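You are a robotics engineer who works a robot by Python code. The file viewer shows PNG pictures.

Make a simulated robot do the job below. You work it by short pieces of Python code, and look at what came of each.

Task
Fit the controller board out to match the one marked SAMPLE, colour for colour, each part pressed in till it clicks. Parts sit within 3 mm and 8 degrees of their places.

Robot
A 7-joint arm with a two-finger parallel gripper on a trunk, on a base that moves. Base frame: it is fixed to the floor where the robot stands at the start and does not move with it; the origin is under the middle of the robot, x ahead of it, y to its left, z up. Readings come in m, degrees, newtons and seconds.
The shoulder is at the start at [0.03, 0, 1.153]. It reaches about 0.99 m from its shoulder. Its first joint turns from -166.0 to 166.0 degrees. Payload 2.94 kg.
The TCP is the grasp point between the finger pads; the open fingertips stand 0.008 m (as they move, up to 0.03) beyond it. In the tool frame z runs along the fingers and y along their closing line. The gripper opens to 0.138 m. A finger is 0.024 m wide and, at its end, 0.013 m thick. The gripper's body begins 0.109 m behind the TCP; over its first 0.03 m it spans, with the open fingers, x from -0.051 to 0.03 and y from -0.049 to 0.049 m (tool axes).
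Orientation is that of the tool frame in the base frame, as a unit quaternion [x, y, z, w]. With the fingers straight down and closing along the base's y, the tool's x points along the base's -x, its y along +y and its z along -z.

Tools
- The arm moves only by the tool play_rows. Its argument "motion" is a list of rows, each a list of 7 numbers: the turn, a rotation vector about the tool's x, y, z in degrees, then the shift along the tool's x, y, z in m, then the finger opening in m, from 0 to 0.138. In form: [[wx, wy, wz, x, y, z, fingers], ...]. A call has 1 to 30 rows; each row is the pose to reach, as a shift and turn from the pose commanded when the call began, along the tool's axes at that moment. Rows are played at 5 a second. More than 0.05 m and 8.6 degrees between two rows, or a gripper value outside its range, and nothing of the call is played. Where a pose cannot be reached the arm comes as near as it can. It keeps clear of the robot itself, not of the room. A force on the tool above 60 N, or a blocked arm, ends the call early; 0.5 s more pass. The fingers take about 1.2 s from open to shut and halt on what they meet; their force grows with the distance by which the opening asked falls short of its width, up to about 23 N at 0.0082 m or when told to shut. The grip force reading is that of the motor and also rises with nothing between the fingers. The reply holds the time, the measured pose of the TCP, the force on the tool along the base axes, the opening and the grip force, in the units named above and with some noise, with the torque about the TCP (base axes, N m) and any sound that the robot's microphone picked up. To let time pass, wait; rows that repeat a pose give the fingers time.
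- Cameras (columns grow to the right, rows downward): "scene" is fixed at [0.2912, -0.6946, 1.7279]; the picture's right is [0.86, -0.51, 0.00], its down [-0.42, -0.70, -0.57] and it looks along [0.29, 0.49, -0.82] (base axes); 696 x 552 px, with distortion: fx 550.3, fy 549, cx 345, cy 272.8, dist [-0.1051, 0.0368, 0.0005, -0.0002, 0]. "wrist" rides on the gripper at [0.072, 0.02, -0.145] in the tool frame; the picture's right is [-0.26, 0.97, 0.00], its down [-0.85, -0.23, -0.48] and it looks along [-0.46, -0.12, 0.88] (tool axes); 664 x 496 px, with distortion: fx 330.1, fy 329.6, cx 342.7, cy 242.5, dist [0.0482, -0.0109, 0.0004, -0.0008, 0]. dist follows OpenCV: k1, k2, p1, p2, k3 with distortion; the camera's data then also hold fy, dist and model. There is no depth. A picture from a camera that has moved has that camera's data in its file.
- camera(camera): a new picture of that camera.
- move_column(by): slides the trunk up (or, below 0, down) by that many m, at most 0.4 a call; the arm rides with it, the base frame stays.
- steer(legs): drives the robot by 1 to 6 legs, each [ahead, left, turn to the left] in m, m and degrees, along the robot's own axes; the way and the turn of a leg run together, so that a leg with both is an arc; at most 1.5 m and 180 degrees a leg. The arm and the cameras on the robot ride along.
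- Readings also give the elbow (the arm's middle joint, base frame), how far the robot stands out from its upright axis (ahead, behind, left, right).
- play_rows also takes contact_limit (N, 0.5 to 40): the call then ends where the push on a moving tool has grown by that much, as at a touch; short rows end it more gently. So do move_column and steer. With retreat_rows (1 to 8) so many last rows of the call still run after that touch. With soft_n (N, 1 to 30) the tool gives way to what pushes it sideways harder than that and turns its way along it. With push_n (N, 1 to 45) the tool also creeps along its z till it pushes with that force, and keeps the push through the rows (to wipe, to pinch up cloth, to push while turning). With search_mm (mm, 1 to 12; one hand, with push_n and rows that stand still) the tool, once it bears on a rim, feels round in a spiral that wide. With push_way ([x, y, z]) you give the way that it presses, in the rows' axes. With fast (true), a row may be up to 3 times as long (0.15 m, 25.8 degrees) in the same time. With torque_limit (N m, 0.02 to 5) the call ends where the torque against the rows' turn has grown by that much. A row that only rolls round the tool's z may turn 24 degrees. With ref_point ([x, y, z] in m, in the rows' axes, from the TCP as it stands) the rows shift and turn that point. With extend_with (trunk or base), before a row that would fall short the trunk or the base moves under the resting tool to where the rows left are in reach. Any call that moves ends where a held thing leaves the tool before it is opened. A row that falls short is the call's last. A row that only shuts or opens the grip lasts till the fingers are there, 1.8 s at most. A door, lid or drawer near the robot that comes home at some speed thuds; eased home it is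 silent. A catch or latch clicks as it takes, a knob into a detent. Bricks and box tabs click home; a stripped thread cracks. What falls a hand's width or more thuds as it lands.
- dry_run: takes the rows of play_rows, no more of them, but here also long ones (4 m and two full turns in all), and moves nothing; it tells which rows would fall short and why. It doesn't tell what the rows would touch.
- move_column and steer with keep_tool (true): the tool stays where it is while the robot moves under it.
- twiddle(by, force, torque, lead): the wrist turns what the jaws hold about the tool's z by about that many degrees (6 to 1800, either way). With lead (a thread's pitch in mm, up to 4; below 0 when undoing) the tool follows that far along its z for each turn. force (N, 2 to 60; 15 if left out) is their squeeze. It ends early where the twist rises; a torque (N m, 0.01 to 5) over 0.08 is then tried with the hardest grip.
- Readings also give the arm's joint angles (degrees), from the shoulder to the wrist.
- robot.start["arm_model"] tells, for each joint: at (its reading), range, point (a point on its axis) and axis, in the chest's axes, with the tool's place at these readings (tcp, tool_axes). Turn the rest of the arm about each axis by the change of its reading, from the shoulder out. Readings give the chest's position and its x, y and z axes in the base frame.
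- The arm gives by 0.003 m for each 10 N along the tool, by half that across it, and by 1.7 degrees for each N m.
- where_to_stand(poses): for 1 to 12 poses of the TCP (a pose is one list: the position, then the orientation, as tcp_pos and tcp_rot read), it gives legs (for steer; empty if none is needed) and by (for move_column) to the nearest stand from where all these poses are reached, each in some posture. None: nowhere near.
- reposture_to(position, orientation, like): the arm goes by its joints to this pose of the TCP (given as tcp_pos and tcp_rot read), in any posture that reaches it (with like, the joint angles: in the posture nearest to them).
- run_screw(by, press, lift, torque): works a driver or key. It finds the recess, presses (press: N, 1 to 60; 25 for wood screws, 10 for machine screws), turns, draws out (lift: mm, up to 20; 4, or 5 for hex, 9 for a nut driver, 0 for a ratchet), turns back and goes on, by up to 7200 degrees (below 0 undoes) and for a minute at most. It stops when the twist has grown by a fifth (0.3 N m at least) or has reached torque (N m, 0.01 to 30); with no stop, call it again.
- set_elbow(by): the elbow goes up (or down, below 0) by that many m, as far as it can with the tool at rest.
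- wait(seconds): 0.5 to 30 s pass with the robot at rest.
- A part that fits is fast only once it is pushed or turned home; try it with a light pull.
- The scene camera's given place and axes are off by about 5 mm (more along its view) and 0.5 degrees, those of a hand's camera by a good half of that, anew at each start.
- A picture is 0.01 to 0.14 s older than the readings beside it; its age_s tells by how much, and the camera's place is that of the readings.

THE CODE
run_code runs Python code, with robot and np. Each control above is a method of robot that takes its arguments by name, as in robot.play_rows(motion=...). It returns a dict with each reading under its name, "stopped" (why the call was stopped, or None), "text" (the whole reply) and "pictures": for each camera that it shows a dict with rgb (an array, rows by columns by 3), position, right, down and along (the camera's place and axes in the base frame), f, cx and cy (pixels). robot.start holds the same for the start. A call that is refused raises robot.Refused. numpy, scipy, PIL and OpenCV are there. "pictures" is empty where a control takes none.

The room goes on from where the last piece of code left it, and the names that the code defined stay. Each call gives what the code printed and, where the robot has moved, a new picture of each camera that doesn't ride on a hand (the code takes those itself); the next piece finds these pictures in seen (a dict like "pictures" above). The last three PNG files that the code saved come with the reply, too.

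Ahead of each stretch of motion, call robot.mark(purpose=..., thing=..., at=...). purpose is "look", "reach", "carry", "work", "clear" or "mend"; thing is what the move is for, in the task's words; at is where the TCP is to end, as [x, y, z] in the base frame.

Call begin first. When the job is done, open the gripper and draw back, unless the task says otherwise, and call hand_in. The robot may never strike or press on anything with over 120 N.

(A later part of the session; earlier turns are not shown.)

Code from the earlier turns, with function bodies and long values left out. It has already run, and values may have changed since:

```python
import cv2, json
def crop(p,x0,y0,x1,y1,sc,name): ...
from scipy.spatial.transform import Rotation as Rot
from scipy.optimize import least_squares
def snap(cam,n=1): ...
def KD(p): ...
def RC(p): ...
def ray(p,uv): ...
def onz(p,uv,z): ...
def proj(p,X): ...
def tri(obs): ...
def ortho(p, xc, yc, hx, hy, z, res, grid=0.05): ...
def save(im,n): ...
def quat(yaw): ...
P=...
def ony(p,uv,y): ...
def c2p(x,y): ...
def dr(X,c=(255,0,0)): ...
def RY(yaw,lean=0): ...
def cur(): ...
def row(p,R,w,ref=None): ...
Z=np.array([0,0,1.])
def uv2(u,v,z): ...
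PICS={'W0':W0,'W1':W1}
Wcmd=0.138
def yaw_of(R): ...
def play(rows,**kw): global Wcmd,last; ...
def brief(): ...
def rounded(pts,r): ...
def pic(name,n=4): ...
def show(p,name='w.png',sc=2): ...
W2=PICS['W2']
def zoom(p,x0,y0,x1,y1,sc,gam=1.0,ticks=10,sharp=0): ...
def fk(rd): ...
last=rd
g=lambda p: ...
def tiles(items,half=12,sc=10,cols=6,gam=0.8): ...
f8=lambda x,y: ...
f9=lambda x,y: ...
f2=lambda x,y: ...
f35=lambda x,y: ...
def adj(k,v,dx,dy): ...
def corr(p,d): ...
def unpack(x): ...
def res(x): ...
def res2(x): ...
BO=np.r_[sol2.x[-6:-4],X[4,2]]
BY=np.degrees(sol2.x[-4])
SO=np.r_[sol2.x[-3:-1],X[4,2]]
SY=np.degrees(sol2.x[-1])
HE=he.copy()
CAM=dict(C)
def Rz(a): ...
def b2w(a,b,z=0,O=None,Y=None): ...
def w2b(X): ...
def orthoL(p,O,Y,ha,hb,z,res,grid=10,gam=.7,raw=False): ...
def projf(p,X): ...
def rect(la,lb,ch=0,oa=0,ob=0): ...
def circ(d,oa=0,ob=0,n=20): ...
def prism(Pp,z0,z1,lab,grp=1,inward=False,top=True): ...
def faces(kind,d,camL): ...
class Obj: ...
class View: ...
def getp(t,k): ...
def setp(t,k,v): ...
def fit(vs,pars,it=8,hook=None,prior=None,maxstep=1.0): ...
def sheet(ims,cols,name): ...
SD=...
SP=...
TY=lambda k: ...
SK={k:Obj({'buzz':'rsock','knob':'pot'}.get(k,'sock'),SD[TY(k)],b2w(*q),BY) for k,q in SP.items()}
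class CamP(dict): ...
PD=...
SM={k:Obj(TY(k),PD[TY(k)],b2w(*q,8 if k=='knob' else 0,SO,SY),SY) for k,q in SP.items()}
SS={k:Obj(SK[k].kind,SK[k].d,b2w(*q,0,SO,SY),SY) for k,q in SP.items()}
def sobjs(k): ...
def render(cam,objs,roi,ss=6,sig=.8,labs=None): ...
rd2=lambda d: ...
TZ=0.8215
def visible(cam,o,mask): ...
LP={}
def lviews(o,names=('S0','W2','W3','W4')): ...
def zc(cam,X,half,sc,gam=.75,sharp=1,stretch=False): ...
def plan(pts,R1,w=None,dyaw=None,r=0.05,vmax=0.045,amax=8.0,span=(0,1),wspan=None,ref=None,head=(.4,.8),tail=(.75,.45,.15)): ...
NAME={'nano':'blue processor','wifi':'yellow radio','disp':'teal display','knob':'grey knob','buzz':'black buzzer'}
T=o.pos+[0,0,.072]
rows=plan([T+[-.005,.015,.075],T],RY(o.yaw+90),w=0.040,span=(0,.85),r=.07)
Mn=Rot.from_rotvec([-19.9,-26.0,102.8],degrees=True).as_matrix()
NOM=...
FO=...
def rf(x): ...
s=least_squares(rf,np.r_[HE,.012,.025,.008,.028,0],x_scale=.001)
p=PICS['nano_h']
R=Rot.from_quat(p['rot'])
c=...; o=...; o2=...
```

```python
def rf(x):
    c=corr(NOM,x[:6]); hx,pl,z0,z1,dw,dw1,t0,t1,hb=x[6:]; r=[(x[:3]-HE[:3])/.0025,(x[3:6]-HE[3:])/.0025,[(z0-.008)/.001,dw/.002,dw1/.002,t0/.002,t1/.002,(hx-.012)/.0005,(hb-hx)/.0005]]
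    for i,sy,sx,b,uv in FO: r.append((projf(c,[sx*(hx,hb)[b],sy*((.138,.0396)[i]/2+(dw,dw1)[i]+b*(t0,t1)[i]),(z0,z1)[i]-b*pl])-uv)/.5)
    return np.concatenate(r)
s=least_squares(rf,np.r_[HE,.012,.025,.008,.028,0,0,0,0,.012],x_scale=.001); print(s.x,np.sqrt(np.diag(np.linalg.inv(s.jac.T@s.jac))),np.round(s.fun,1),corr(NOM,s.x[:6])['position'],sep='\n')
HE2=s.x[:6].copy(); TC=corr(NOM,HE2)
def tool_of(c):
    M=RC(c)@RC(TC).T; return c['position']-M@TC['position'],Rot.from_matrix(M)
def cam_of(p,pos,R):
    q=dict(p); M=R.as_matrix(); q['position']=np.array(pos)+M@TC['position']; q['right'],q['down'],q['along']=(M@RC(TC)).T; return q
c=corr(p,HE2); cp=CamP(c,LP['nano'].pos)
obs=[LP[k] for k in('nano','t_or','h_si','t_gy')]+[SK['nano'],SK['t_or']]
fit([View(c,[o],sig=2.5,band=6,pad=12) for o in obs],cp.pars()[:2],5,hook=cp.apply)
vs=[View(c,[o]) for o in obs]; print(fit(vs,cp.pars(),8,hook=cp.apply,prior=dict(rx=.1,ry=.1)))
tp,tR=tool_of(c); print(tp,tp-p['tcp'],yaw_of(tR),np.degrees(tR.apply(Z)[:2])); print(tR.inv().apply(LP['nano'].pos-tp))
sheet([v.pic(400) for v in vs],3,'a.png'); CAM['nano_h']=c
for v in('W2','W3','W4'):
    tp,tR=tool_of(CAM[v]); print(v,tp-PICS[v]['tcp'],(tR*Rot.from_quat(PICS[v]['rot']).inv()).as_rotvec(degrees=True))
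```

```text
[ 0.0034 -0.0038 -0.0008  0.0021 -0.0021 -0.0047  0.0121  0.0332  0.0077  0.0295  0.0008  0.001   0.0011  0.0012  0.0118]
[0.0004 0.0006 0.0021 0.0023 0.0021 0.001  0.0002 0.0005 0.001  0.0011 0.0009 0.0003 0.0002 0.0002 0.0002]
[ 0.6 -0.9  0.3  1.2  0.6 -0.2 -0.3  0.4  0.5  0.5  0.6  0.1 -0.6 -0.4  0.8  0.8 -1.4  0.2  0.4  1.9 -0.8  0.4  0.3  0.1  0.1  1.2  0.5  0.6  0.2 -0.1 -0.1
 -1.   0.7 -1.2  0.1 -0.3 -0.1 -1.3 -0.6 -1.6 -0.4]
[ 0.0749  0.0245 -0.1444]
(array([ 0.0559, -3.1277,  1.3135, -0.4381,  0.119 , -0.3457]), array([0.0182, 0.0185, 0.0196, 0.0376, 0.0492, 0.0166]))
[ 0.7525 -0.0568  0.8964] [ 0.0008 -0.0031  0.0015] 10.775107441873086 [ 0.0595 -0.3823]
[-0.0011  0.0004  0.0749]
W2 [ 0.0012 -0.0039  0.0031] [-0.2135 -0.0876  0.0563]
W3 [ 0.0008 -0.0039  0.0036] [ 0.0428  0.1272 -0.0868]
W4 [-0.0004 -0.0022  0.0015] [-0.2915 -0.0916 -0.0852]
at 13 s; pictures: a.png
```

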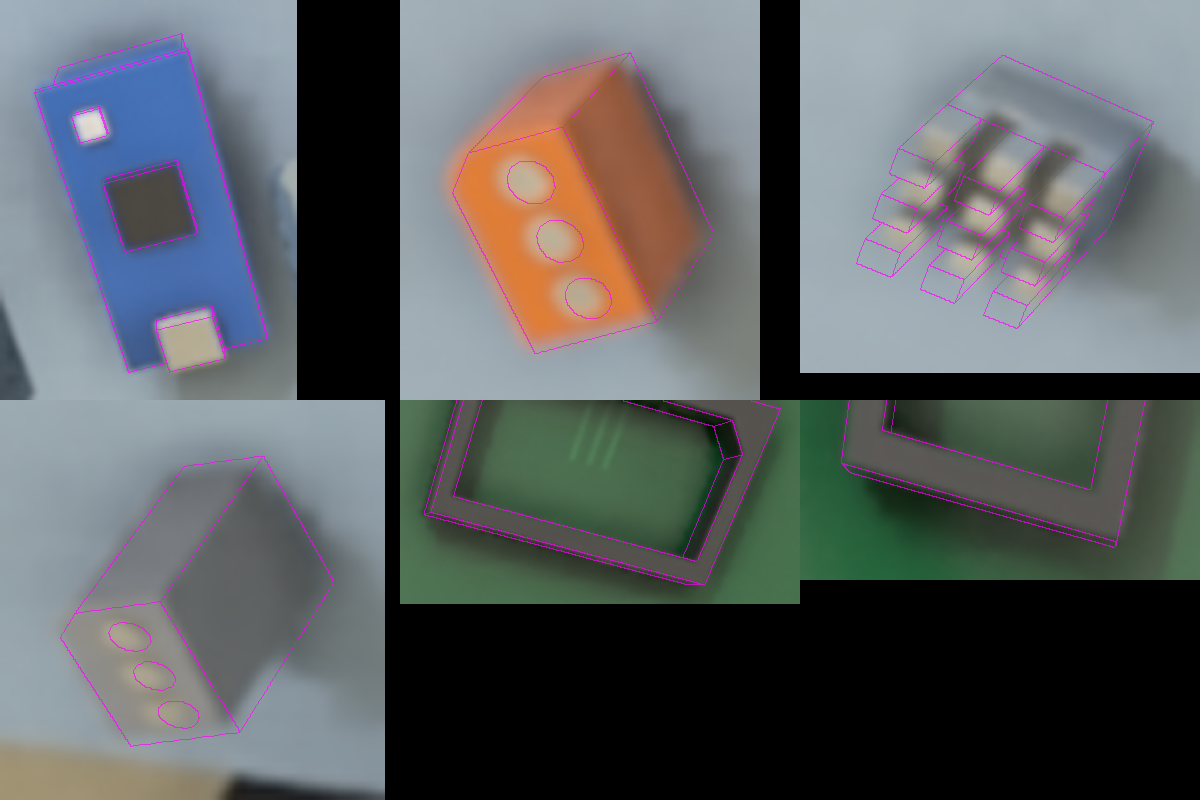

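```python
def shift_model(d):
    global BO,SO,TZ
    d=np.array(d); BO=BO+d; SO=SO+d; TZ+=d[2]
    for D in(LP,SK,SM,SS):
        for o in D.values(): o.pos=o.pos+d
    for c in CAM.values(): c['position']=c['position']+d
shift_model([-.0006,.0033,-.002])
EST=None
def cur():
    if EST is not None and EST[2] is last: return EST[0],EST[1]
    return np.array(last['tcp_pos']),Rot.from_quat(last['tcp_rot'])
def set_est(c):
    global EST
    tp,tR=tool_of(c); EST=(tp,tR,last)
    print(' est',tp,'minus reading',np.round((tp-last['tcp_pos'])*1000,1),'yaw %.2f'%yaw_of(tR),'tilt',np.round(np.degrees(tR.apply(Z)[:2]),2))
set_est(CAM['nano_h'])
TIP=0.0297
o=LP['nano']; T=o.pos+[0,0,.010+TIP]
rows=plan([T],RY(o.yaw+90),vmax=.014,head=(.6,),tail=(.7,.25)); rows+=[rows[-1][:6]+[0.0]]
play(rows); brief(); p=pic('nano_g',6); show(p,'a.png')
```

```text
est [ 0.7519 -0.0535  0.8944] minus reading [ 0.2  0.2 -0.5] yaw 10.78 tilt [ 0.06 -0.38]
t 15.1 p [ 0.7532 -0.0553  0.8583] yaw 11.48 tilt [0.32 0.26] F [-0.1, -0.6, -0.4] T [0.01, -0.01, -0.01] w 0.024 g 22.7 q [-6.2, 65.1, 33.3, 63.8, -34.8, 60.0, 12.0] {"joints allow a turn about the tool's z of": [200.0, -190.0]}
at 15 s; pictures: scene, a.png
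```

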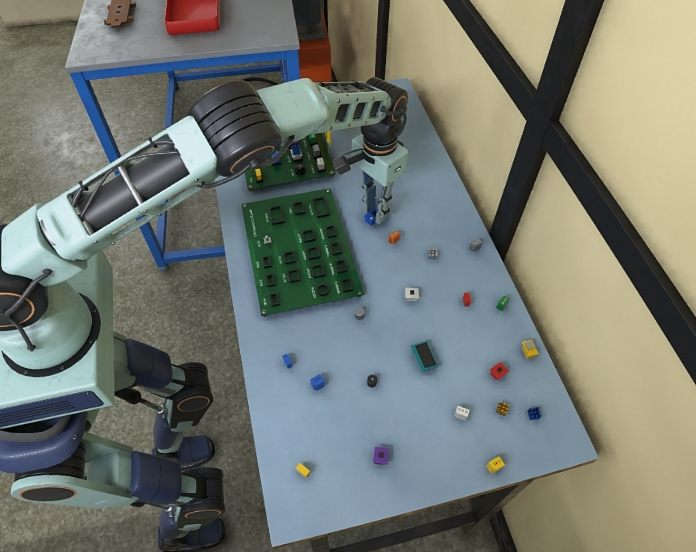

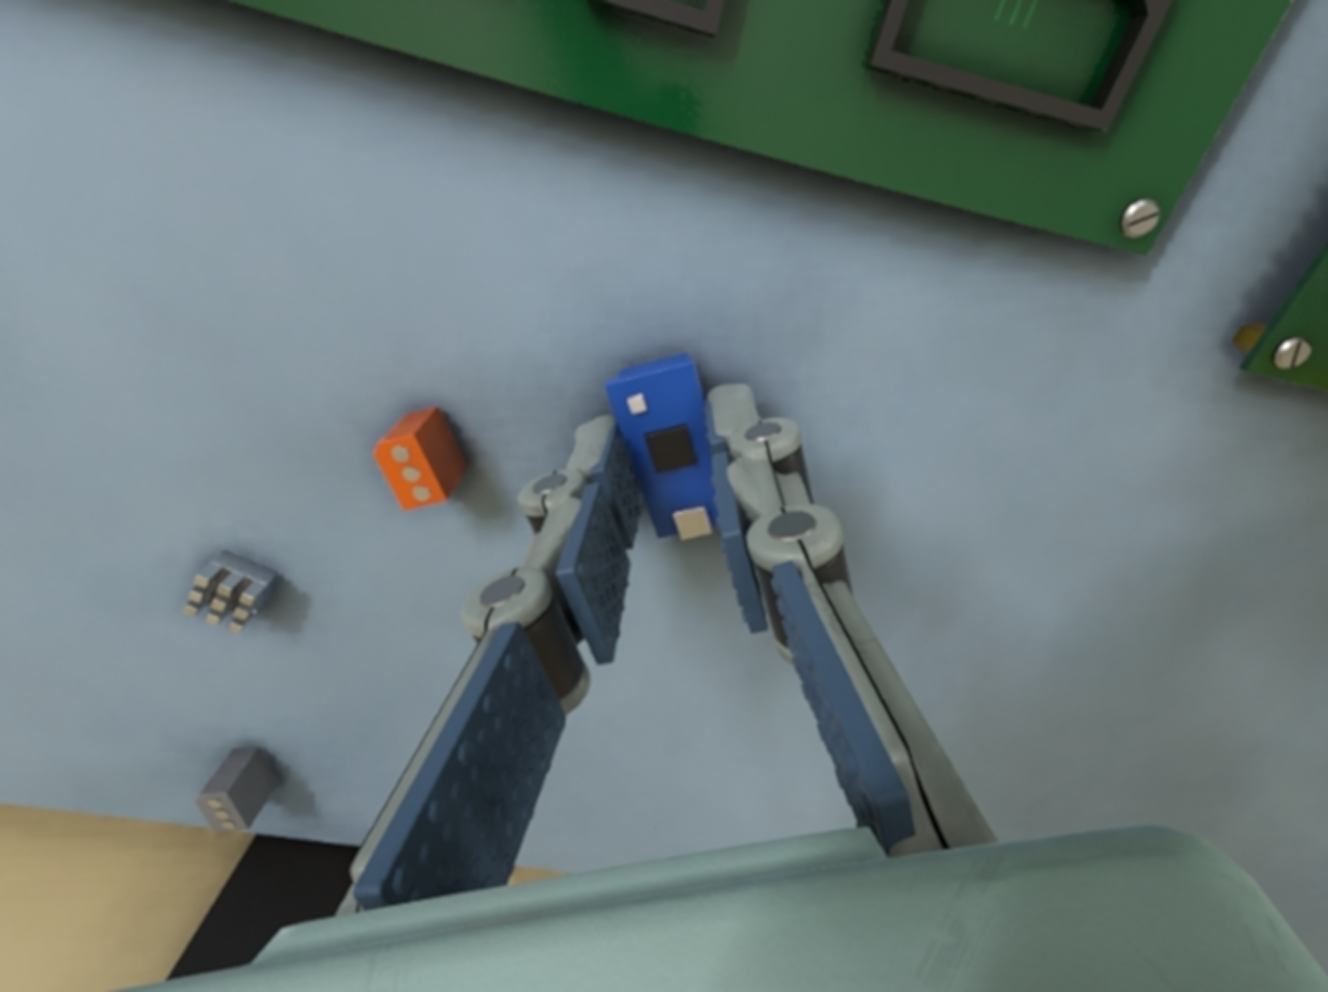

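```python
def fmask(w,dil=1):
    m=np.zeros((496,664),np.uint8); h=w/2
    for s in(-1,1):
        for bx in ([(x,s*y,z) for x in(-.012,.012) for z,ys in((TIP,(h+.0003,h+.016)),(-.006,(h+.0015,h+.016))) for y in ys],
                   [(x,s*y,z) for x in(-.013,.015) for z,ys in((.004,(h+.005,h+.023)),(-.006,(h+.002,h+.023)),(-.05,(h+.001,h+.023))) for y in ys],
                   [(x,s*y,z) for x in(-.014,.015) for z,ys in((-.05,(h+.001,h+.023)),(-.112,(.012,.045))) for y in ys]):
            cv2.fillConvexPoly(m,cv2.convexHull(np.round(projf(TC,np.array(bx))).astype(np.int32)),1)
    cv2.fillPoly(m,[np.array([(40,496),(135,460),(436,408),(445,420),(590,405),(664,470),(664,496)])],1)
    return cv2.dilate(m,np.ones((2*dil+1,2*dil+1)))>0
def inhand(p,k,init,free=('x','y','yaw'),coarse=True):
    c=cam_of(p,[0,0,0],RY(0)); o=Obj(TY(k),PD[TY(k)],init.pos,init.yaw); o.tx,o.ty=init.tx,init.ty; m=fmask(p['w'])
    if coarse: fit([View(c,[o],m,sig=2,band=5,pad=10)],[(o,'x'),(o,'y')],4)
    v=View(c,[o],m); x,sd=fit([v],[(o,q) for q in free],8)
    print(' in hand',np.round(o.pos*1000,2),'yaw %.2f tx %.2f ty %.2f'%(o.yaw,o.tx,o.ty),'sd',np.round(sd,2),'rms %.1f'%v.rms()); return o,v
LABS=[(53,b,16,'W3') for b in(20,-26,-72,-118)]+[(6.5,b,13,'W3') for b in(20,-26,-72,-118)]+[(-42.7,b,12,'W3') for b in(-26,-72)]+[(-88.7,b,10,'W3') for b in(-26,-72,-118)]+[(1.3,100,11,'W3'),(-52,92,14,'W3'),(-79,25,10,'W3'),(-83,62,16,'W3')]
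def patch(c,a,b,ha,hb,O=None,Y=None):
    im=orthoL(c,b2w(a,b,0,O,Y),BY if Y is None else Y,ha,hb,0,.25,raw=True); g=(im[...,0]+im[...,2])/2
    return cv2.GaussianBlur(g,(0,0),2.0)-cv2.GaussianBlur(g,(0,0),12)
def mkT(c,a,b,hb,O=None,Y=None): return (a,b,hb,patch(c,a,b,10,hb+6,O,Y)[24:-24,24:-24])
TEMPL=[mkT(CAM[v],a,b,hb) for a,b,hb,v in LABS]
def match(c,t,O=None,Y=None):
    a,b,hb,T=t; r=cv2.matchTemplate(patch(c,a,b,10,hb+6,O,Y),T,cv2.TM_CCOEFF_NORMED); i,j=np.unravel_index(np.argmax(r),r.shape)
    if min(i,j)<1 or max(i,j)>r.shape[0]-2: return 0,0,0
    di=.5*(r[i-1,j]-r[i+1,j])/(r[i-1,j]-2*r[i,j]+r[i+1,j]-1e-9); dj=.5*(r[i,j-1]-r[i,j+1])/(r[i,j-1]-2*r[i,j]+r[i,j+1]-1e-9)
    return r[i,j],-(i+di-24)*.25,-(j+dj-24)*.25
mm=np.array([match(CAM['W4'],t,SO,SY) for t in TEMPL]); print(np.round(mm,2).T)
p=PICS['nano_g']; H,v=inhand(p,'nano',Obj('nano',PD['nano'],[0,0,-.0392],-90))
H2,v2=inhand(p,'nano',H,('x','y','z','yaw','tx','ty'),False)
im=p['rgb'].copy(); im[fmask(p['w'])]//=2; sheet([v.pic(496),v2.pic(496),im[:,84:580]],3,'a.png')
TH_,TR=SK['nano'].pos+[0,0,.0392+.012],RY(BY+90)
robot.mark(purpose='carry',thing=NAME['nano'],at=list(SK['nano'].pos+[0,0,.0392]))
p0,_=cur(); rows=plan([[p0[0],p0[1],.915],[TH_[0],TH_[1],.915],TH_],TR,span=(.12,.85),r=.03,vmax=.03); print(len(rows),robot.dry_run(motion=rows)['text'])
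play(rows); brief(); p=pic('nano_s',6); show(p,'b.png')
```

```text
[[ 0.96  0.95  0.98  0.97  0.98  0.97  0.97  0.97  0.98  0.98  0.98  0.98  0.98  0.97  0.23  0.98  0.34]
 [ 0.14  0.27  0.19  0.06  0.04  0.05  0.11  0.08  0.1   0.15  0.24  0.27  0.2   0.09  1.98  0.22  0.45]
 [ 0.05  0.05  0.06  0.11 -0.05  0.17  0.05  0.12  0.02  0.07  0.06  0.17  0.27 -0.32 -5.75 -0.12 -0.21]]
 in hand [  1.31   0.01 -39.2 ] yaw -90.05 tx 0.00 ty 0.00 sd [0.03 0.03 0.09] rms 10.7
 in hand [  2.32   0.21 -40.57] yaw -89.62 tx 1.29 ty 1.27 sd [0.1  0.08 0.11 0.1  0.21 0.27] rms 10.8
12 every row is in reach
t 17.9 p [0.6633 0.0232 0.8851] yaw 72.75 tilt [-0.18 -0.14] F [0.2, 0.9, 0.3] T [0.0, -0.01, -0.01] w 0.024 g 22.3 q [-3.4, 56.5, 44.7, 86.2, -44.8, 56.5, -28.8] {"joints allow a turn about the tool's z of": [270.0, -150.0]}
at 18 s; pictures: scene, a.png, b.png
```

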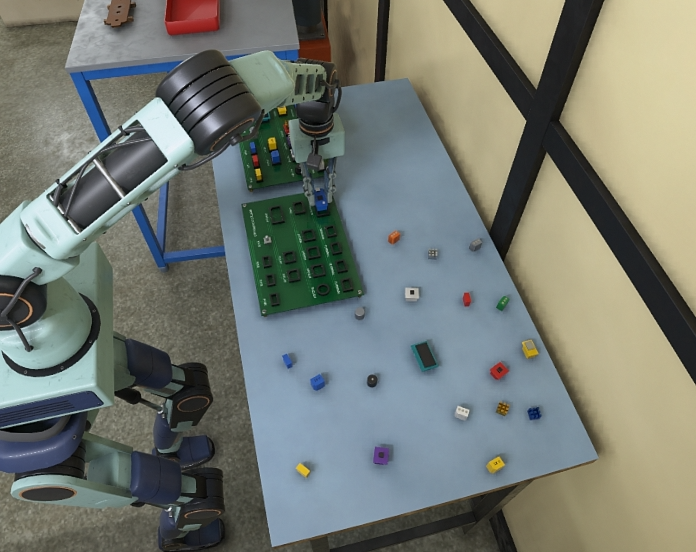

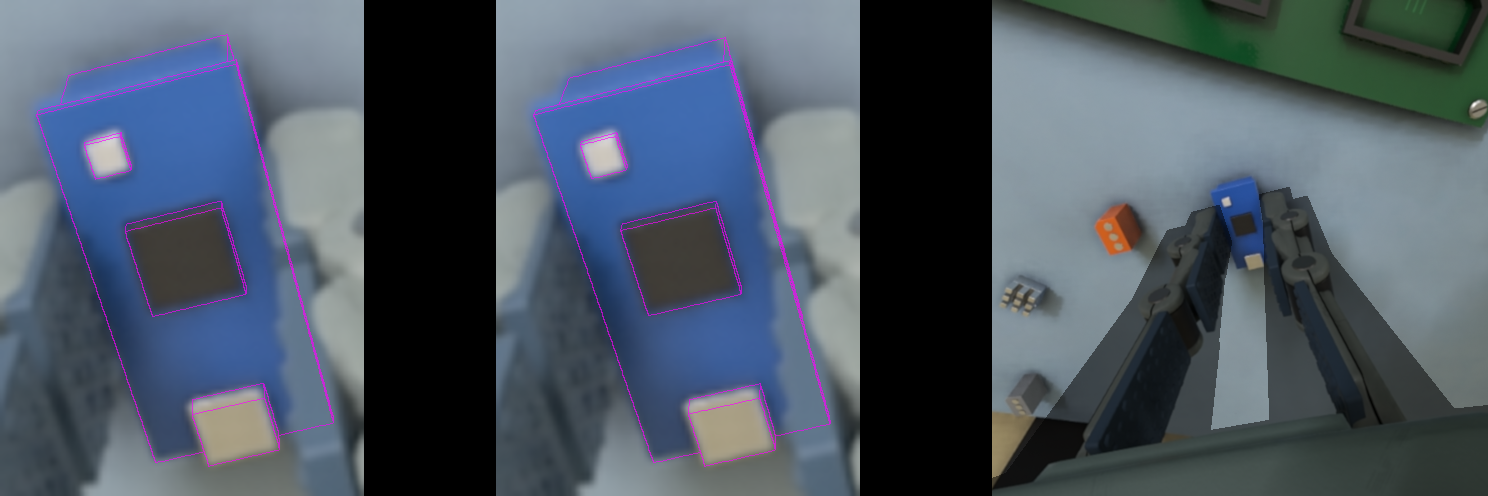

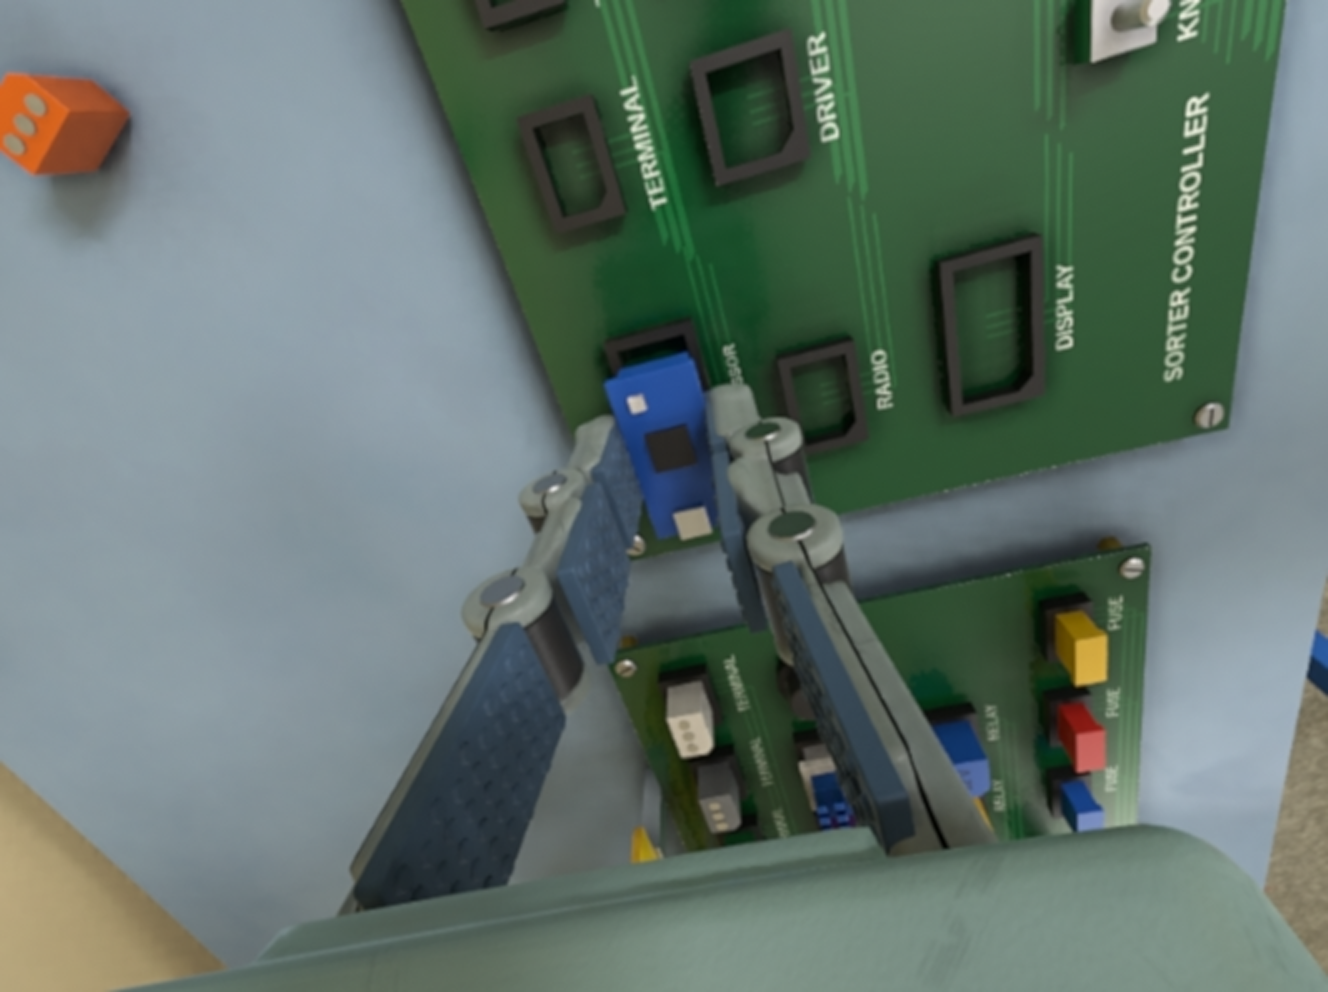

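```python
DONE={}
def occl(c,objs,w,dil=2):
    m=fmask(w).astype(np.uint8)
    for o in objs:
        Xw=o.pos+np.vstack([np.vstack(f[0]) for f in faces(o.kind,o.d,Z)])@o.M().T/1000
        if ((Xw-c['position'])@c['along']).min()<.03: continue
        cv2.fillConvexPoly(m,cv2.convexHull(np.round(projf(c,Xw)).astype(np.int32)),1)
    return cv2.dilate(m,np.ones((2*dil+1,2*dil+1)))>0
def held_world(c,H):
    tp,tR=tool_of(c); M=(tR*RY(0).inv()).as_matrix(); o=Obj(H.kind,H.d,tp+M@H.pos,H.yaw,M); o.tx,o.ty=H.tx,H.ty; return o
def inside(c,X,m,mar=2):
    if ((X-c['position'])@c['along']).min()<.03: return 0
    uv=np.round(projf(c,X)).astype(int); ok=(uv[:,0]>=mar)&(uv[:,0]<664-mar)&(uv[:,1]>=mar)&(uv[:,1]<496-mar)
    ok[ok]=~m[uv[ok,1],uv[ok,0]]; return ok.mean()
def locate(p,H=None,verbose=True,skip=(),loose=(),sample=False):
    c=cam_of(p,p['tcp'],Rot.from_quat(p['rot'])); cp=CamP(c,p['tcp']-[0,0,.04])
    for it in range(3):
        m=occl(c,list(DONE.values())+([held_world(c,H)] if H else []),p['w']); Xs=[];uvs=[];sg=[];nm=[]
        for O,Y in [(BO,BY)]+([(SO,SY)] if sample else []):
          for t in TEMPL:
            a,b,hb,_=t
            if inside(c,np.array([b2w(a+i,b+j,0,O,Y) for i in(-3,3) for j in np.linspace(-hb+1,hb-1,5)]),m)<1: continue
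            s,da,db=match(c,t,O,Y)
            if s>.88: Xs.append(b2w(a,b,0,O,Y)); uvs.append(projf(c,b2w(a+da,b+db,0,O,Y))); sg.append(.25); nm.append('%d,%d'%(a,b))
        if it>0 or len(Xs)<1:
          for k,o in list(SK.items())+[('L'+k,LP[k]) for k in loose]:
            if k in DONE or k in skip: continue
            if inside(c,o.pos+np.vstack([np.vstack(f[0]) for f in faces(o.kind,o.d,Z)])@o.M().T/1000,m)<.7: continue
            q=Obj(o.kind,o.d,o.pos,o.yaw)
            if it==0: fit([View(c,[q],m,sig=2.5,band=6,pad=12)],[(q,'x'),(q,'y')],5)
            fit([View(c,[q],m)],[(q,'x'),(q,'y')],3); hz=Z*o.d['h']*.0008
            Xs.append(o.pos+hz); uvs.append(projf(c,q.pos+hz)); sg.append(.35 if k in SK else .7); nm.append(k)
        Xs=np.array(Xs); uvs=np.array(uvs); sg=np.array(sg)
        def r(x):
            for k,v in zip(list(cp),x): cp[k]=v
            cp.apply(); return np.r_[((projf(c,Xs)-uvs)/sg[:,None]).ravel(),x/[1.5,1.5,.4,.35,.35,.35]]
        s=least_squares(r,list(cp.values()),loss='soft_l1',f_scale=1.5,diff_step=None); r(s.x)
    sd=np.sqrt(np.diag(np.linalg.inv(s.jac.T@s.jac)))*[1,1,2,.57,.57,.57]; e=np.linalg.norm(projf(c,Xs)-uvs,axis=1)
    if verbose: print(' located by',len(Xs),'marks, px err mean %.2f max %.2f (%s)'%(e.mean(),e.max(),nm[e.argmax()]),'sd',np.round(sd,2))
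    return c
p=PICS['nano_s']; H,v=inhand(p,'nano',H,coarse=False); c=CAM['nano_s']=locate(p,H,skip=['nano']); set_est(c)
hw=held_world(c,H); print('part bottom in board frame',w2b(hw.pos))
m=occl(c,[hw],p['w']); vs=[]
for k in('nano','wifi','disp','d_rd','t_or','knob'):
    q=Obj(SK[k].kind,SK[k].d,SK[k].pos,BY); v=View(c,[q],m); fit([v],[(q,'x'),(q,'y')],5); print(k,w2b(q.pos)); vs.append(v.pic(400))
sheet(vs,3,'a.png')
for n in('nano_h','nano_g'):
    CAM[n]=locate(PICS[n],loose=['t_or','t_gy']+(['nano'] if n=='nano_h' else [])); print(n,tool_of(CAM[n])[0]-PICS[n]['tcp'],tool_of(CAM[n])[0][2]-TZ)
```

```text
in hand [  1.3   -0.02 -39.2 ] yaw -89.93 tx 0.00 ty 0.00 sd [0.02 0.02 0.08] rms 12.3
 located by 9 marks, px err mean 0.66 max 1.34 (disp) sd [0.1  0.11 0.39 0.21 0.16 0.05]
 est [0.6618 0.0233 0.8852] minus reading [-1.5  0.1  0.1] yaw 72.47 tilt [-0.01 -0.  ]
part bottom in board frame [66.1037 95.3144 12.3586]
nano [66.282  91.8667  0.    ]
wifi [20.5567 99.9432  0.    ]
disp [-29.2098  91.9753   0.    ]
d_rd [25.4832 20.2805  0.    ]
t_or [72.344  20.0994  0.    ]
knob [-60.2172  25.2305   0.    ]
 located by 4 marks, px err mean 0.35 max 0.78 (Lnano) sd [0.16 0.24 0.4  0.17 0.18 0.08]
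nano_h [ 0.0003  0.0002 -0.0005] 0.07491781949315424
 located by 2 marks, px err mean 0.21 max 0.26 (Lt_or) sd [0.58 0.51 0.67 0.17 0.18 0.14]
nano_g [-0.0003  0.0011  0.    ] 0.038801777352222344
at 18 s; pictures: a.png
```

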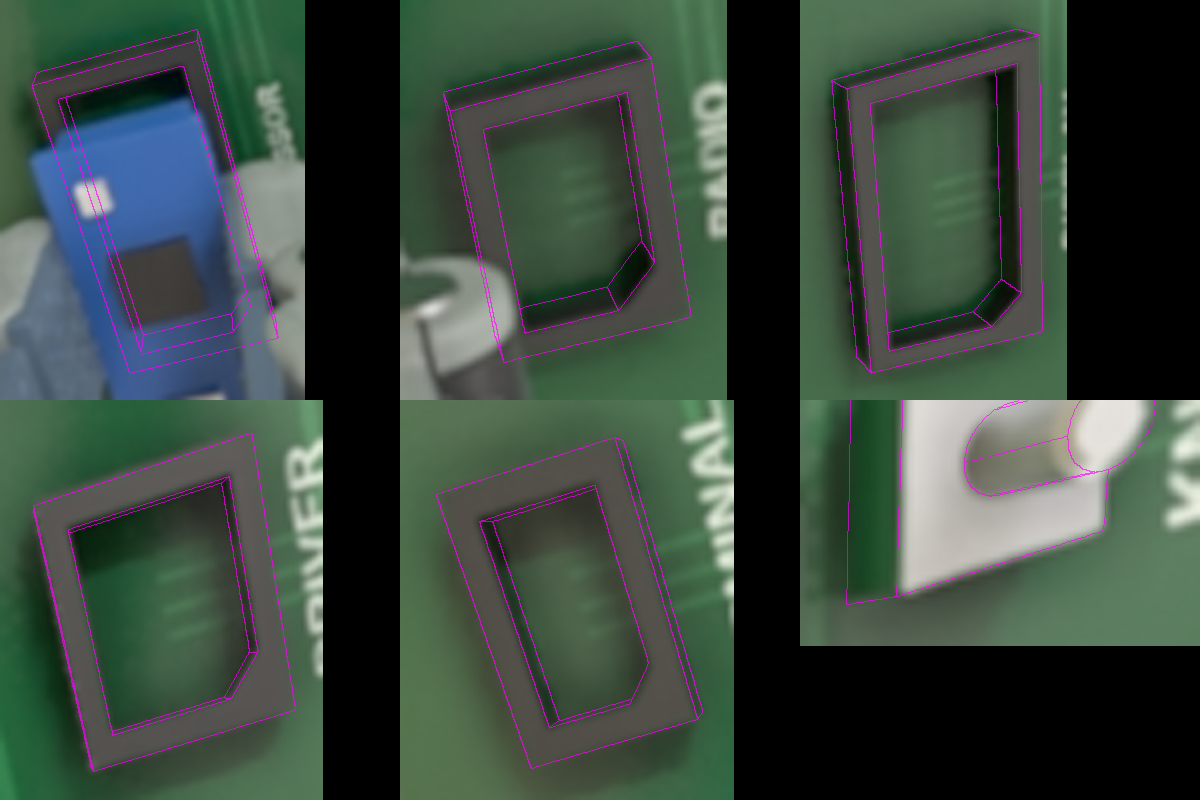

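```python
YCC=np.array([[.299,.587,.114],[-.169,-.331,.5],[.5,-.419,-.081]])
def chan(c,M):
    q=dict(c); q['rgbf']=(c['rgbf']@np.array(M).T).astype(np.float32); return q
for n,o in[('nano_g',LP['t_or']),('nano_h',LP['nano']),('nano_s',SK['disp']),('nano_s',SK['d_rd']),('nano_s',SK['t_or']),('W3',SK['disp']),('W3',SK['d_rd']),('W3',SK['t_or'])]:
    out=[]
    for nm,M in(('Y',YCC[[0,0,0]]),('C',YCC[[1,2,2]]*2),('R',np.eye(3)[[0,0,0]]),('G',np.eye(3)[[1,1,1]]),('B',np.eye(3)[[2,2,2]])):
        cc=chan(CAM[n],M); best=None
        for sg in((.6,.8,1.0,1.3,1.6) if nm in 'YC' else (.8,)):
            q=Obj(o.kind,o.d,o.pos,o.yaw); v=View(cc,[q],sig=sg); fit([v],[(q,'x'),(q,'y')],4); t=(round(v.rms(),2),sg,np.round(projf(cc,q.pos)-projf(cc,o.pos),2).tolist())
            best=t if best is None or t<best else best
        out.append((nm,)+best)
    print(n,o.kind,np.round(projf(CAM[n],o.pos)),out)
save(np.hstack([zoom(p,455,105,545,215,8,.7),zoom(p,335,0,425,110,8,.7)]),'a.png')
```

```text
nano_g term [217. 220.] [('Y', 5.34, 1.3, [0.03, 0.3]), ('C', 5.32, 1.6, [-0.37, 0.13]), ('R', 9.81, 0.8, [0.03, -0.04]), ('G', 5.35, 0.8, [-0.31, 0.24]), ('B', 8.03, 0.8, [-0.31, 0.08])]
nano_h nano [338. 194.] [('Y', 4.22, 0.8, [0.7, 0.39]), ('C', 3.3, 1.6, [0.49, 0.44]), ('R', 3.39, 0.8, [0.58, 0.38]), ('G', 4.45, 0.8, [0.63, 0.42]), ('B', 8.99, 0.8, [0.62, 0.43])]
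nano_s sock [493. 162.] [('Y', 4.29, 1.6, [-1.57, 0.18]), ('C', 2.06, 1.6, [-1.2, 1.85]), ('R', 4.97, 0.8, [-1.43, 0.18]), ('G', 5.35, 0.8, [-1.27, 0.41]), ('B', 4.46, 0.8, [-1.41, 0.31])]
nano_s sock [375.  55.] [('Y', 4.25, 1.3, [-0.85, 1.45]), ('C', 2.62, 1.6, [-1.82, 0.23]), ('R', 4.82, 0.8, [-0.9, 0.69]), ('G', 4.88, 0.8, [-0.71, 1.12]), ('B', 4.15, 0.8, [-0.77, 0.95])]
nano_s sock [288.  82.] [('Y', 3.73, 1.0, [-0.54, 0.47]), ('C', 1.98, 1.6, [0.04, 0.27]), ('R', 2.89, 0.8, [-0.63, 0.28]), ('G', 4.54, 0.8, [-0.68, 0.5]), ('B', 3.13, 0.8, [-0.59, 0.26])]
W3 sock [486.  87.] [('Y', 3.39, 0.8, [-0.07, 0.11]), ('C', 1.5, 1.6, [2.15, 1.12]), ('R', 2.97, 0.8, [-0.09, 0.16]), ('G', 4.23, 0.8, [0.1, 0.24]), ('B', 2.66, 0.8, [-0.07, 0.14])]
W3 sock [404. 178.] [('Y', 3.48, 0.8, [-0.11, 0.06]), ('C', 1.97, 1.6, [0.03, -1.04]), ('R', 3.03, 0.8, [-0.12, -0.1]), ('G', 4.17, 0.8, [0.12, 0.12]), ('B', 2.75, 0.8, [-0.12, -0.03])]
W3 sock [412. 225.] [('Y', 3.51, 1.3, [-0.7, 0.14]), ('C', 1.59, 1.6, [0.05, -1.46]), ('R', 3.91, 0.8, [-0.29, -0.13]), ('G', 4.08, 0.8, [-0.54, 0.24]), ('B', 3.03, 0.8, [-0.45, 0.03])]
at 18 s; pictures: a.png
```

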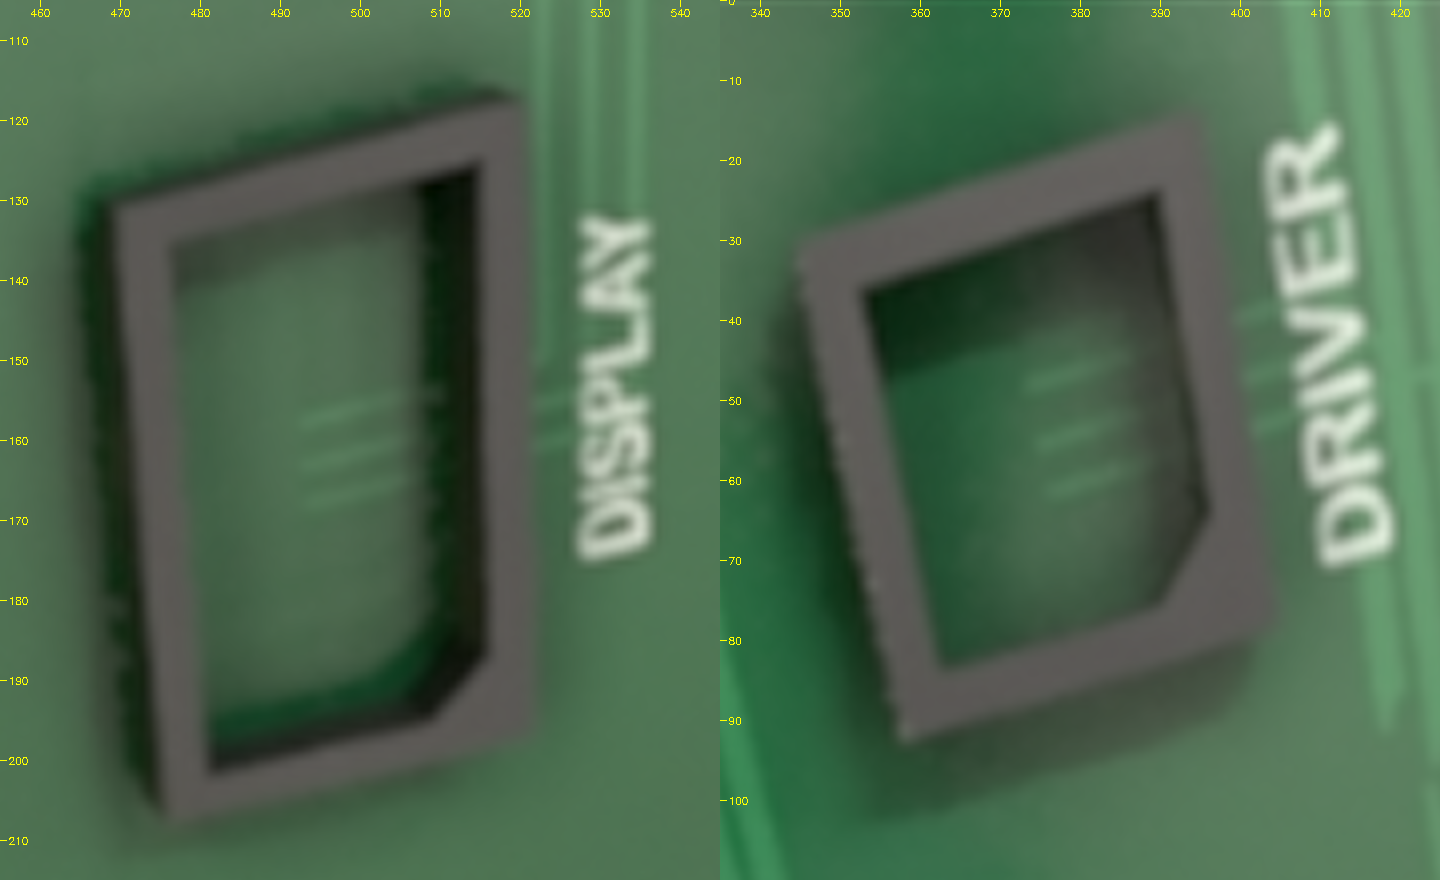

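```python
_faces0=faces
def faces(kind,d,camL):
    if kind in('sock','rsock'):
        if kind=='sock': O=rect(d['la']+2*d['wall'],d['lb']+2*d['wall']); I=rect(d['la'],d['lb'],d['ch']); g=1
        else: O=circ(d['d']+2*d['wall']); I=circ(d['d']); g=4
        h=d['h']; r=d.get('r',h)
        return prism(O,-r,0,'ro',g,top=False)+prism(O,0,h,'out',g,top=False)+[(np.c_[I,np.full(len(I),h)],Z,'floor')]+prism(I,-r,0,'ri',g,inward=True,top=False)+prism(I,0,h,'in',g,inward=True,top=False)+[([np.c_[O,np.full(len(O),h)],np.c_[I,np.full(len(I),h)]],Z,'top')]
    if kind=='pot': return prism(rect(d['la'],d['la']),-d['h'],0,'r',top=False)+_faces0(kind,d,camL)
    return _faces0(kind,d,camL)
for ty in SD: SD[ty]['h']=4.5
mS=occl(CAM['nano_s'],[held_world(CAM['nano_s'],H)],.024)
items=[('nano_s',k,mS) for k in('wifi','disp','d_rd','t_or')]+[('W3',k,None) for k in SP if k not in('nano','knob')]
Q=[Obj(SK[k].kind,SK[k].d,SK[k].pos,BY) for n,k,m in items]; vs=[View(CAM[n],[q],m) for (n,k,m),q in zip(items,Q)]
for rep in range(3):
    for v,q in zip(vs,Q): fit([v],[(q,'x'),(q,'y')],3)
    for ty in SD:
        if ty in('nano','knob'): continue
        fit([v for v,it in zip(vs,items) if TY(it[1])==ty],[(SD[ty],c) for c in SD[ty] if SD[ty][c] and c!='h'],2)
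for v,q,it in zip(vs,Q,items):
    d0=q.d; q.d=dict(d0); x,sd=fit([v],[(q,'x'),(q,'y'),(q.d,'h')],5); print(it[:2],np.round(w2b(q.pos)[:2]-SP[it[1]],2),round(q.d['h'],2),round(sd[2],2),round(v.rms(),1))
for ty in SD: print(ty,rd2(SD[ty]))
sheet([v.pic(280) for v in vs],5,'a.png')
```

```text
('nano_s', 'wifi') [0.31 0.79] 4.85 0.2 2.4
('nano_s', 'disp') [-0.05  0.73] 5.07 0.09 3.0
('nano_s', 'd_rd') [0.41 0.09] 5.6 0.17 4.5
('nano_s', 't_or') [0.63 0.1 ] 4.49 0.25 3.5
('W3', 't_or') [ 0.93 -0.21] 5.43 0.23 3.2
('W3', 't_gn') [ 1.2  -0.12] 4.7 0.3 3.0
('W3', 't_gy') [ 0.54 -0.22] 6.03 0.3 4.1
('W3', 't_wh') [ 0.76 -0.62] 5.4 0.26 3.3
('W3', 'd_rd') [0.94 0.2 ] 4.1 0.31 3.9
('W3', 'd_pu') [0.57 0.13] 5.61 0.37 5.5
('W3', 'd_wh') [ 0.16 -0.04] 6.32 0.26 5.7
('W3', 'buzz') [ 0.72 -0.72] 5.35 0.24 3.9
('W3', 'r_ye') [ 0.26 -0.11] 5.31 0.54 3.5
('W3', 'r_bl') [ 0.33 -0.63] 4.91 0.28 3.9
('W3', 'f_bl') [ 0.09 -0.08] 4.81 0.23 4.3
('W3', 'f_rd') [ 0.07 -0.54] 4.57 0.3 3.0
('W3', 'f_ye') [ 0.04 -0.97] 4.83 0.11 3.7
('W3', 'wifi') [0.74 0.78] 4.74 0.24 3.3
('W3', 'disp') [0.3  0.74] 5.19 0.21 3.4
term {'la': 13.4, 'lb': 21.1, 'ch': 2.8, 'wall': 3.3, 'h': 4.5}
drv {'la': 18.5, 'lb': 21.3, 'ch': 3.9, 'wall': 3.2, 'h': 4.5}
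relay {'la': 16.4, 'lb': 20.1, 'ch': 4.0, 'wall': 3.2, 'h': 4.5}
fuse {'la': 9.0, 'lb': 19.2, 'ch': 0, 'wall': 3.4, 'h': 4.5}
wifi {'la': 16.5, 'lb': 26.7, 'ch': 4.4, 'wall': 3.1, 'h': 4.5}
disp {'la': 20.6, 'lb': 40.8, 'ch': 4.2, 'wall': 3.2, 'h': 4.5}
nano {'la': 20.1, 'lb': 46.1, 'ch': 4, 'wall': 3, 'h': 4.5}
buzz {'d': 18.1, 'wall': 3.7, 'h': 4.5}
knob {'la': 14.6, 'h': 4.5, 'd': 5.5, 'h2': 20.2}
at 18 s; pictures: a.png
```

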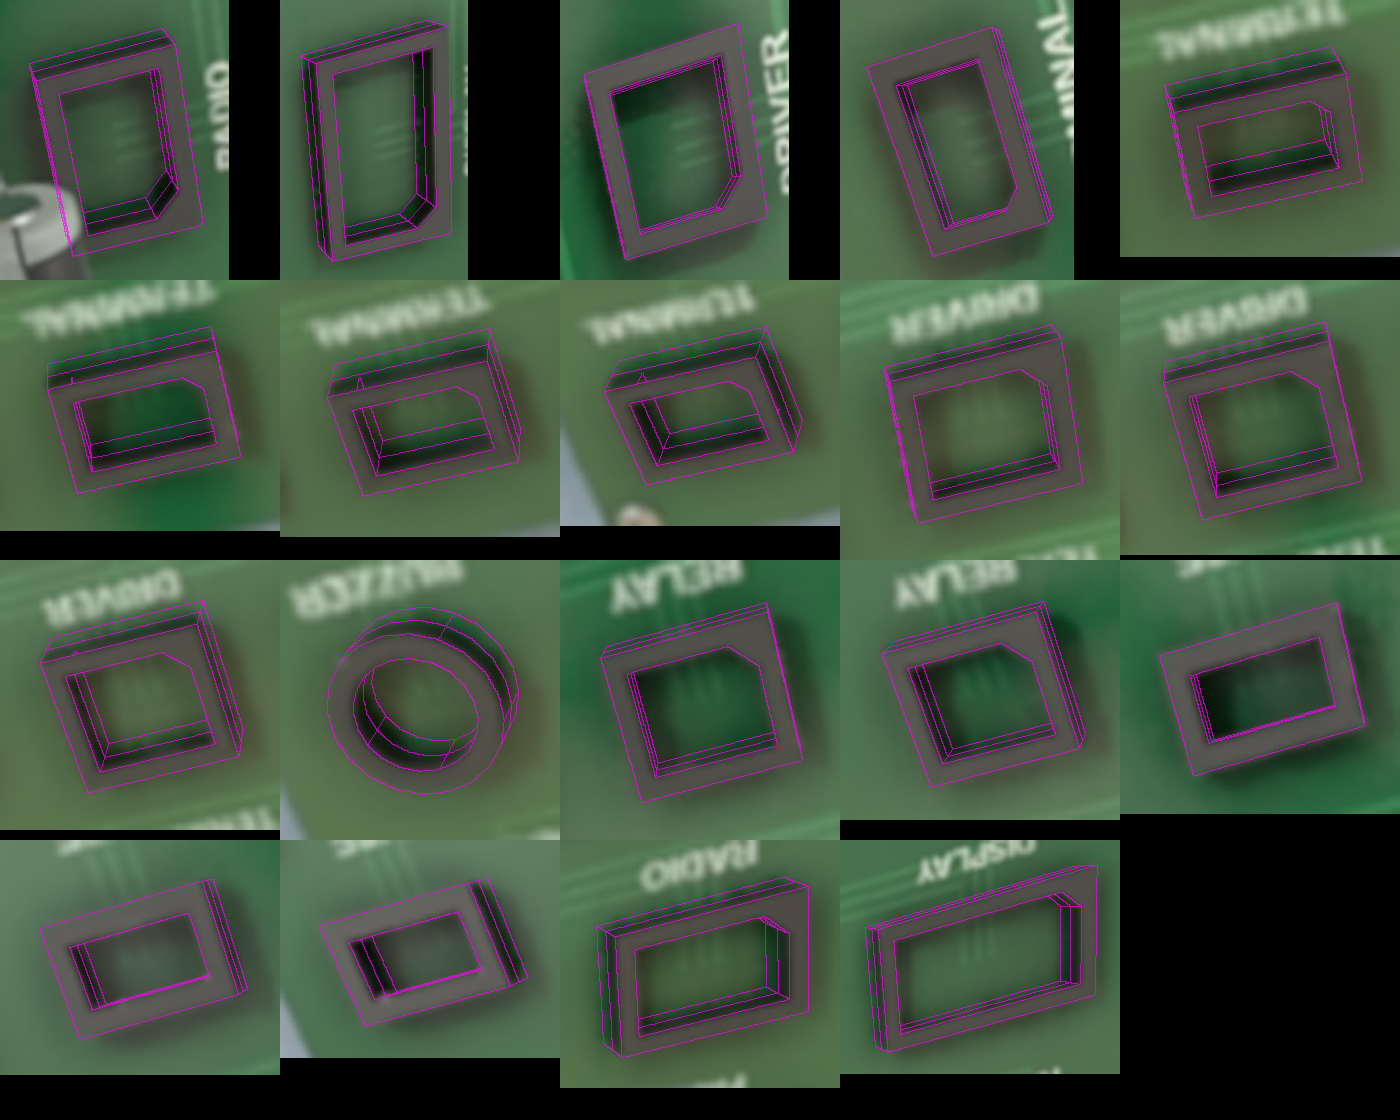

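```python
for ty in SD: SD[ty]['h']=5
SD['nano'].update(la=20.6,lb=46.7,wall=3.15,ch=4.2); SD['knob']['h']=6
for n in('W4','S0','W2'):
    print(n,[(t[:2],np.round(m_,2).tolist()) for t in TEMPL for m_ in [match(CAM[n],t)] if m_[0]>.8])
print('S0 sample',[(t[:2],np.round(m_,2).tolist()) for t in TEMPL for m_ in [match(CAM['S0'],t,SO,SY)] if m_[0]>.8])
for n,ks in(('W4',('nano','wifi','t_or','t_gn','t_gy','t_wh','d_rd')),('W2',('t_wh','buzz')),('S0',list(SP))):
    out=[]
    for k in ks:
        q=Obj(SK[k].kind,SK[k].d,SK[k].pos,BY); v=View(CAM[n],[q]); fit([v],[(q,'x'),(q,'y')],5); out.append((k,np.round(w2b(q.pos)[:2]-np.array(SP[k])*1.0063-[.45,.07],2).tolist()))
    print(n,np.round(w2b(CAM[n]['position'])),out)
```

```text
W4 [((53, 20), [0.94, -0.17, -1.15]), ((53, -26), [0.96, 0.04, -1.05]), ((53, -72), [0.96, 0.18, -1.35]), ((53, -118), [0.95, 0.2, -1.22]), ((6.5, 20), [0.93, 0.01, -1.07]), ((-88.7, -26), [0.95, 0.09, -1.05]), ((-88.7, -72), [0.93, 0.19, -1.05]), ((-88.7, -118), [0.92, 0.13, -1.03]), ((1.3, 100), [0.95, -0.23, -1.25]), ((-79, 25), [0.95, 0.05, -1.06]), ((-83, 62), [0.93, 0.07, -1.26])]
S0 [((53, 20), [0.88, -0.6, 0.17]), ((53, -26), [0.88, -0.11, 1.29]), ((53, -72), [0.89, -0.46, 0.24]), ((53, -118), [0.89, -0.27, 1.25]), ((6.5, 20), [0.85, -0.58, 0.42]), ((6.5, -26), [0.9, -0.35, 0.67]), ((6.5, -72), [0.87, 0.14, 0.89]), ((6.5, -118), [0.82, -0.16, 0.47]), ((-42.7, -26), [0.87, -0.14, 0.83]), ((-42.7, -72), [0.85, 0.02, 0.67]), ((-88.7, -26), [0.85, 0.12, -0.08]), ((-88.7, -72), [0.87, -0.0, 0.01]), ((-88.7, -118), [0.83, 0.28, 0.96]), ((-52, 92), [0.84, -0.19, 0.17]), ((-79, 25), [0.87, 0.12, 0.26])]
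W2 [((53, -118), [0.97, -0.19, 1.38])]
S0 sample [((53, 20), [0.92, -0.52, 1.44]), ((53, -26), [0.85, -0.34, 0.0]), ((53, -72), [0.85, -0.21, 1.45]), ((53, -118), [0.84, -0.35, 2.08]), ((6.5, 20), [0.91, -0.32, 0.67]), ((6.5, -26), [0.85, -0.04, 1.87]), ((-88.7, -26), [0.85, -0.08, 2.2]), ((1.3, 100), [0.88, -0.16, 0.35]), ((-52, 92), [0.84, -0.47, 0.19]), ((-79, 25), [0.85, -0.22, 0.73])]
W4 [-53. 335. 291.] [('nano', [0.05, -1.92]), ('wifi', [0.05, -1.9]), ('t_or', [0.17, -2.11]), ('t_gn', [0.26, -2.25]), ('t_gy', [0.34, -2.38]), ('t_wh', [0.36, -2.66]), ('d_rd', [0.11, -2.21])]
W2 [ -14. -346.  343.] [('t_wh', [-0.26, 1.99]), ('buzz', [-0.36, 2.06])]
S0 [ -71. -695.  890.] [('t_or', [-0.36, 1.31]), ('t_gn', [-0.89, 1.02]), ('t_gy', [-0.58, 1.37]), ('t_wh', [-0.64, 1.54]), ('d_rd', [-0.95, 0.85]), ('d_pu', [-0.97, 1.18]), ('d_wh', [-0.96, 1.58]), ('buzz', [-0.4, 1.61]), ('r_ye', [0.03, 1.35]), ('r_bl', [-0.18, 1.33]), ('f_bl', [-0.08, 1.36]), ('f_rd', [0.06, 1.36]), ('f_ye', [0.14, 1.56]), ('wifi', [-0.69, 0.98]), ('disp', [-0.35, 1.03]), ('knob', [-0.26, 0.69]), ('nano', [-0.63, 0.49])]
at 18 s; pictures: none, as the robot has not moved
```

```python
BO=BO+[0,0,.00105]; SO=SO+[0,0,.00105]
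for ty in SD: SD[ty]['h']=6
for ty in SD:
    if ty!='knob': SD[ty]['r']=4.2
SD['knob']['h2']=19
for k,q in SP.items(): SK[k].pos=b2w(*q); SS[k].pos=b2w(*q,0,SO,SY)
cp=CamP(CAM['W3'],BO); print(fit([View(CAM['W3'],[SK[k]]) for k in SP if k!='nano'],cp.pars(),5,hook=cp.apply,prior=dict(rx=.2,ry=.2)))
TEMPL=[mkT(CAM[v],a,b,hb) for a,b,hb,v in LABS]
p=PICS['nano_s']; c=CAM['nano_s']=locate(p,H,skip=['nano']); set_est(c)
hw=held_world(c,H); print('part bottom in board frame',w2b(hw.pos))
m=occl(c,[hw],p['w']); vs=[]
for k in('nano','wifi','disp','d_rd','t_or','knob'):
    q=Obj(SK[k].kind,SK[k].d,SK[k].pos,BY); v=View(c,[q],m); fit([v],[(q,'x'),(q,'y')],5); print(k,w2b(q.pos))
# heights of loose parts with the table level free
for k in('nano','t_or','t_gy'): 
    o=LP[k]; vs=lviews(o); fit(vs,[(o,'x'),(o,'y'),(o,'yaw')],5)
for k in('nano','t_or','r_bl','knob','buzz','f_rd','f_bl','d_rd','d_wh','t_wh','r_ye','wifi','h_si','h_go','h_bl'):
    o=Obj(LP[k].kind,dict(LP[k].d),LP[k].pos,LP[k].yaw); vs=lviews(o); x,sd=fit(vs,[(o,'x'),(o,'y'),(o,'z'),(o.d,'h')]+[(o.d,c_) for c_ in('la','lb','d','h0') if c_ in o.d],8); print(k,np.round(x[2:],2),np.round(sd[2:4],2),'top',round(x[2]+x[3],1))
print(TZ,BO)
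```

```text
(array([ 0.0239,  0.022 , -0.1018, -0.0196, -0.0747,  0.0265]), array([0.0255, 0.0264, 0.0358, 0.0591, 0.0648, 0.0289]))
 located by 9 marks, px err mean 0.22 max 0.48 (disp) sd [0.07 0.09 0.33 0.18 0.14 0.05]
 est [0.6615 0.0234 0.8855] minus reading [-1.8  0.2  0.4] yaw 72.53 tilt [-0.08 -0.07]
part bottom in board frame [65.7291 95.2932 11.5948]
nano [66.08   92.2429  0.    ]
wifi [ 20.1796 100.0073   0.    ]
disp [-29.8179  92.0777   0.    ]
d_rd [25.18   20.0208  0.    ]
t_or [72.0226 20.0836  0.    ]
knob [-60.9798  25.1204   0.    ]
nano [821.6   15.73  19.76  45.32] [0.21 0.21] top 837.3
t_or [821.95  19.13  12.7   20.31] [0.16 0.2 ] top 841.1
r_bl [821.57  22.53  15.93  19.56] [0.19 0.2 ] top 844.1
knob [820.93  15.77  18.7 ] [0.23 0.24] top 836.7
buzz [820.94  15.86  17.35] [0.15 0.18] top 836.8
f_rd [821.58  18.15   8.2   18.69] [0.25 0.25] top 839.7
f_bl [823.58  16.58   8.96  20.85] [0.4  0.41] top 840.2
d_rd [820.78  15.46  17.64  19.61] [0.18 0.2 ] top 836.2
d_wh [821.52  15.43  17.67  19.99] [0.8  0.81] top 837.0
t_wh [822.41  19.37  13.36  21.29] [0.3  0.29] top 841.8
r_ye [821.68  21.89  16.11  19.3 ] [0.2  0.21] top 843.6
wifi [824.8   13.72  16.84  23.97] [0.31 0.33] top 838.5
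h_si [820.7   17.09  16.81  10.08] [0.36 0.41] top 837.8
h_go [821.01  13.06  16.87   9.8 ] [0.21 0.22] top 834.1
h_bl [821.86  13.73  16.48   7.76] [0.16 0.2 ] top 835.6
0.8195 [ 0.5708 -0.0469  0.8347]
at 18 s; pictures: none, as the robot has not moved
```

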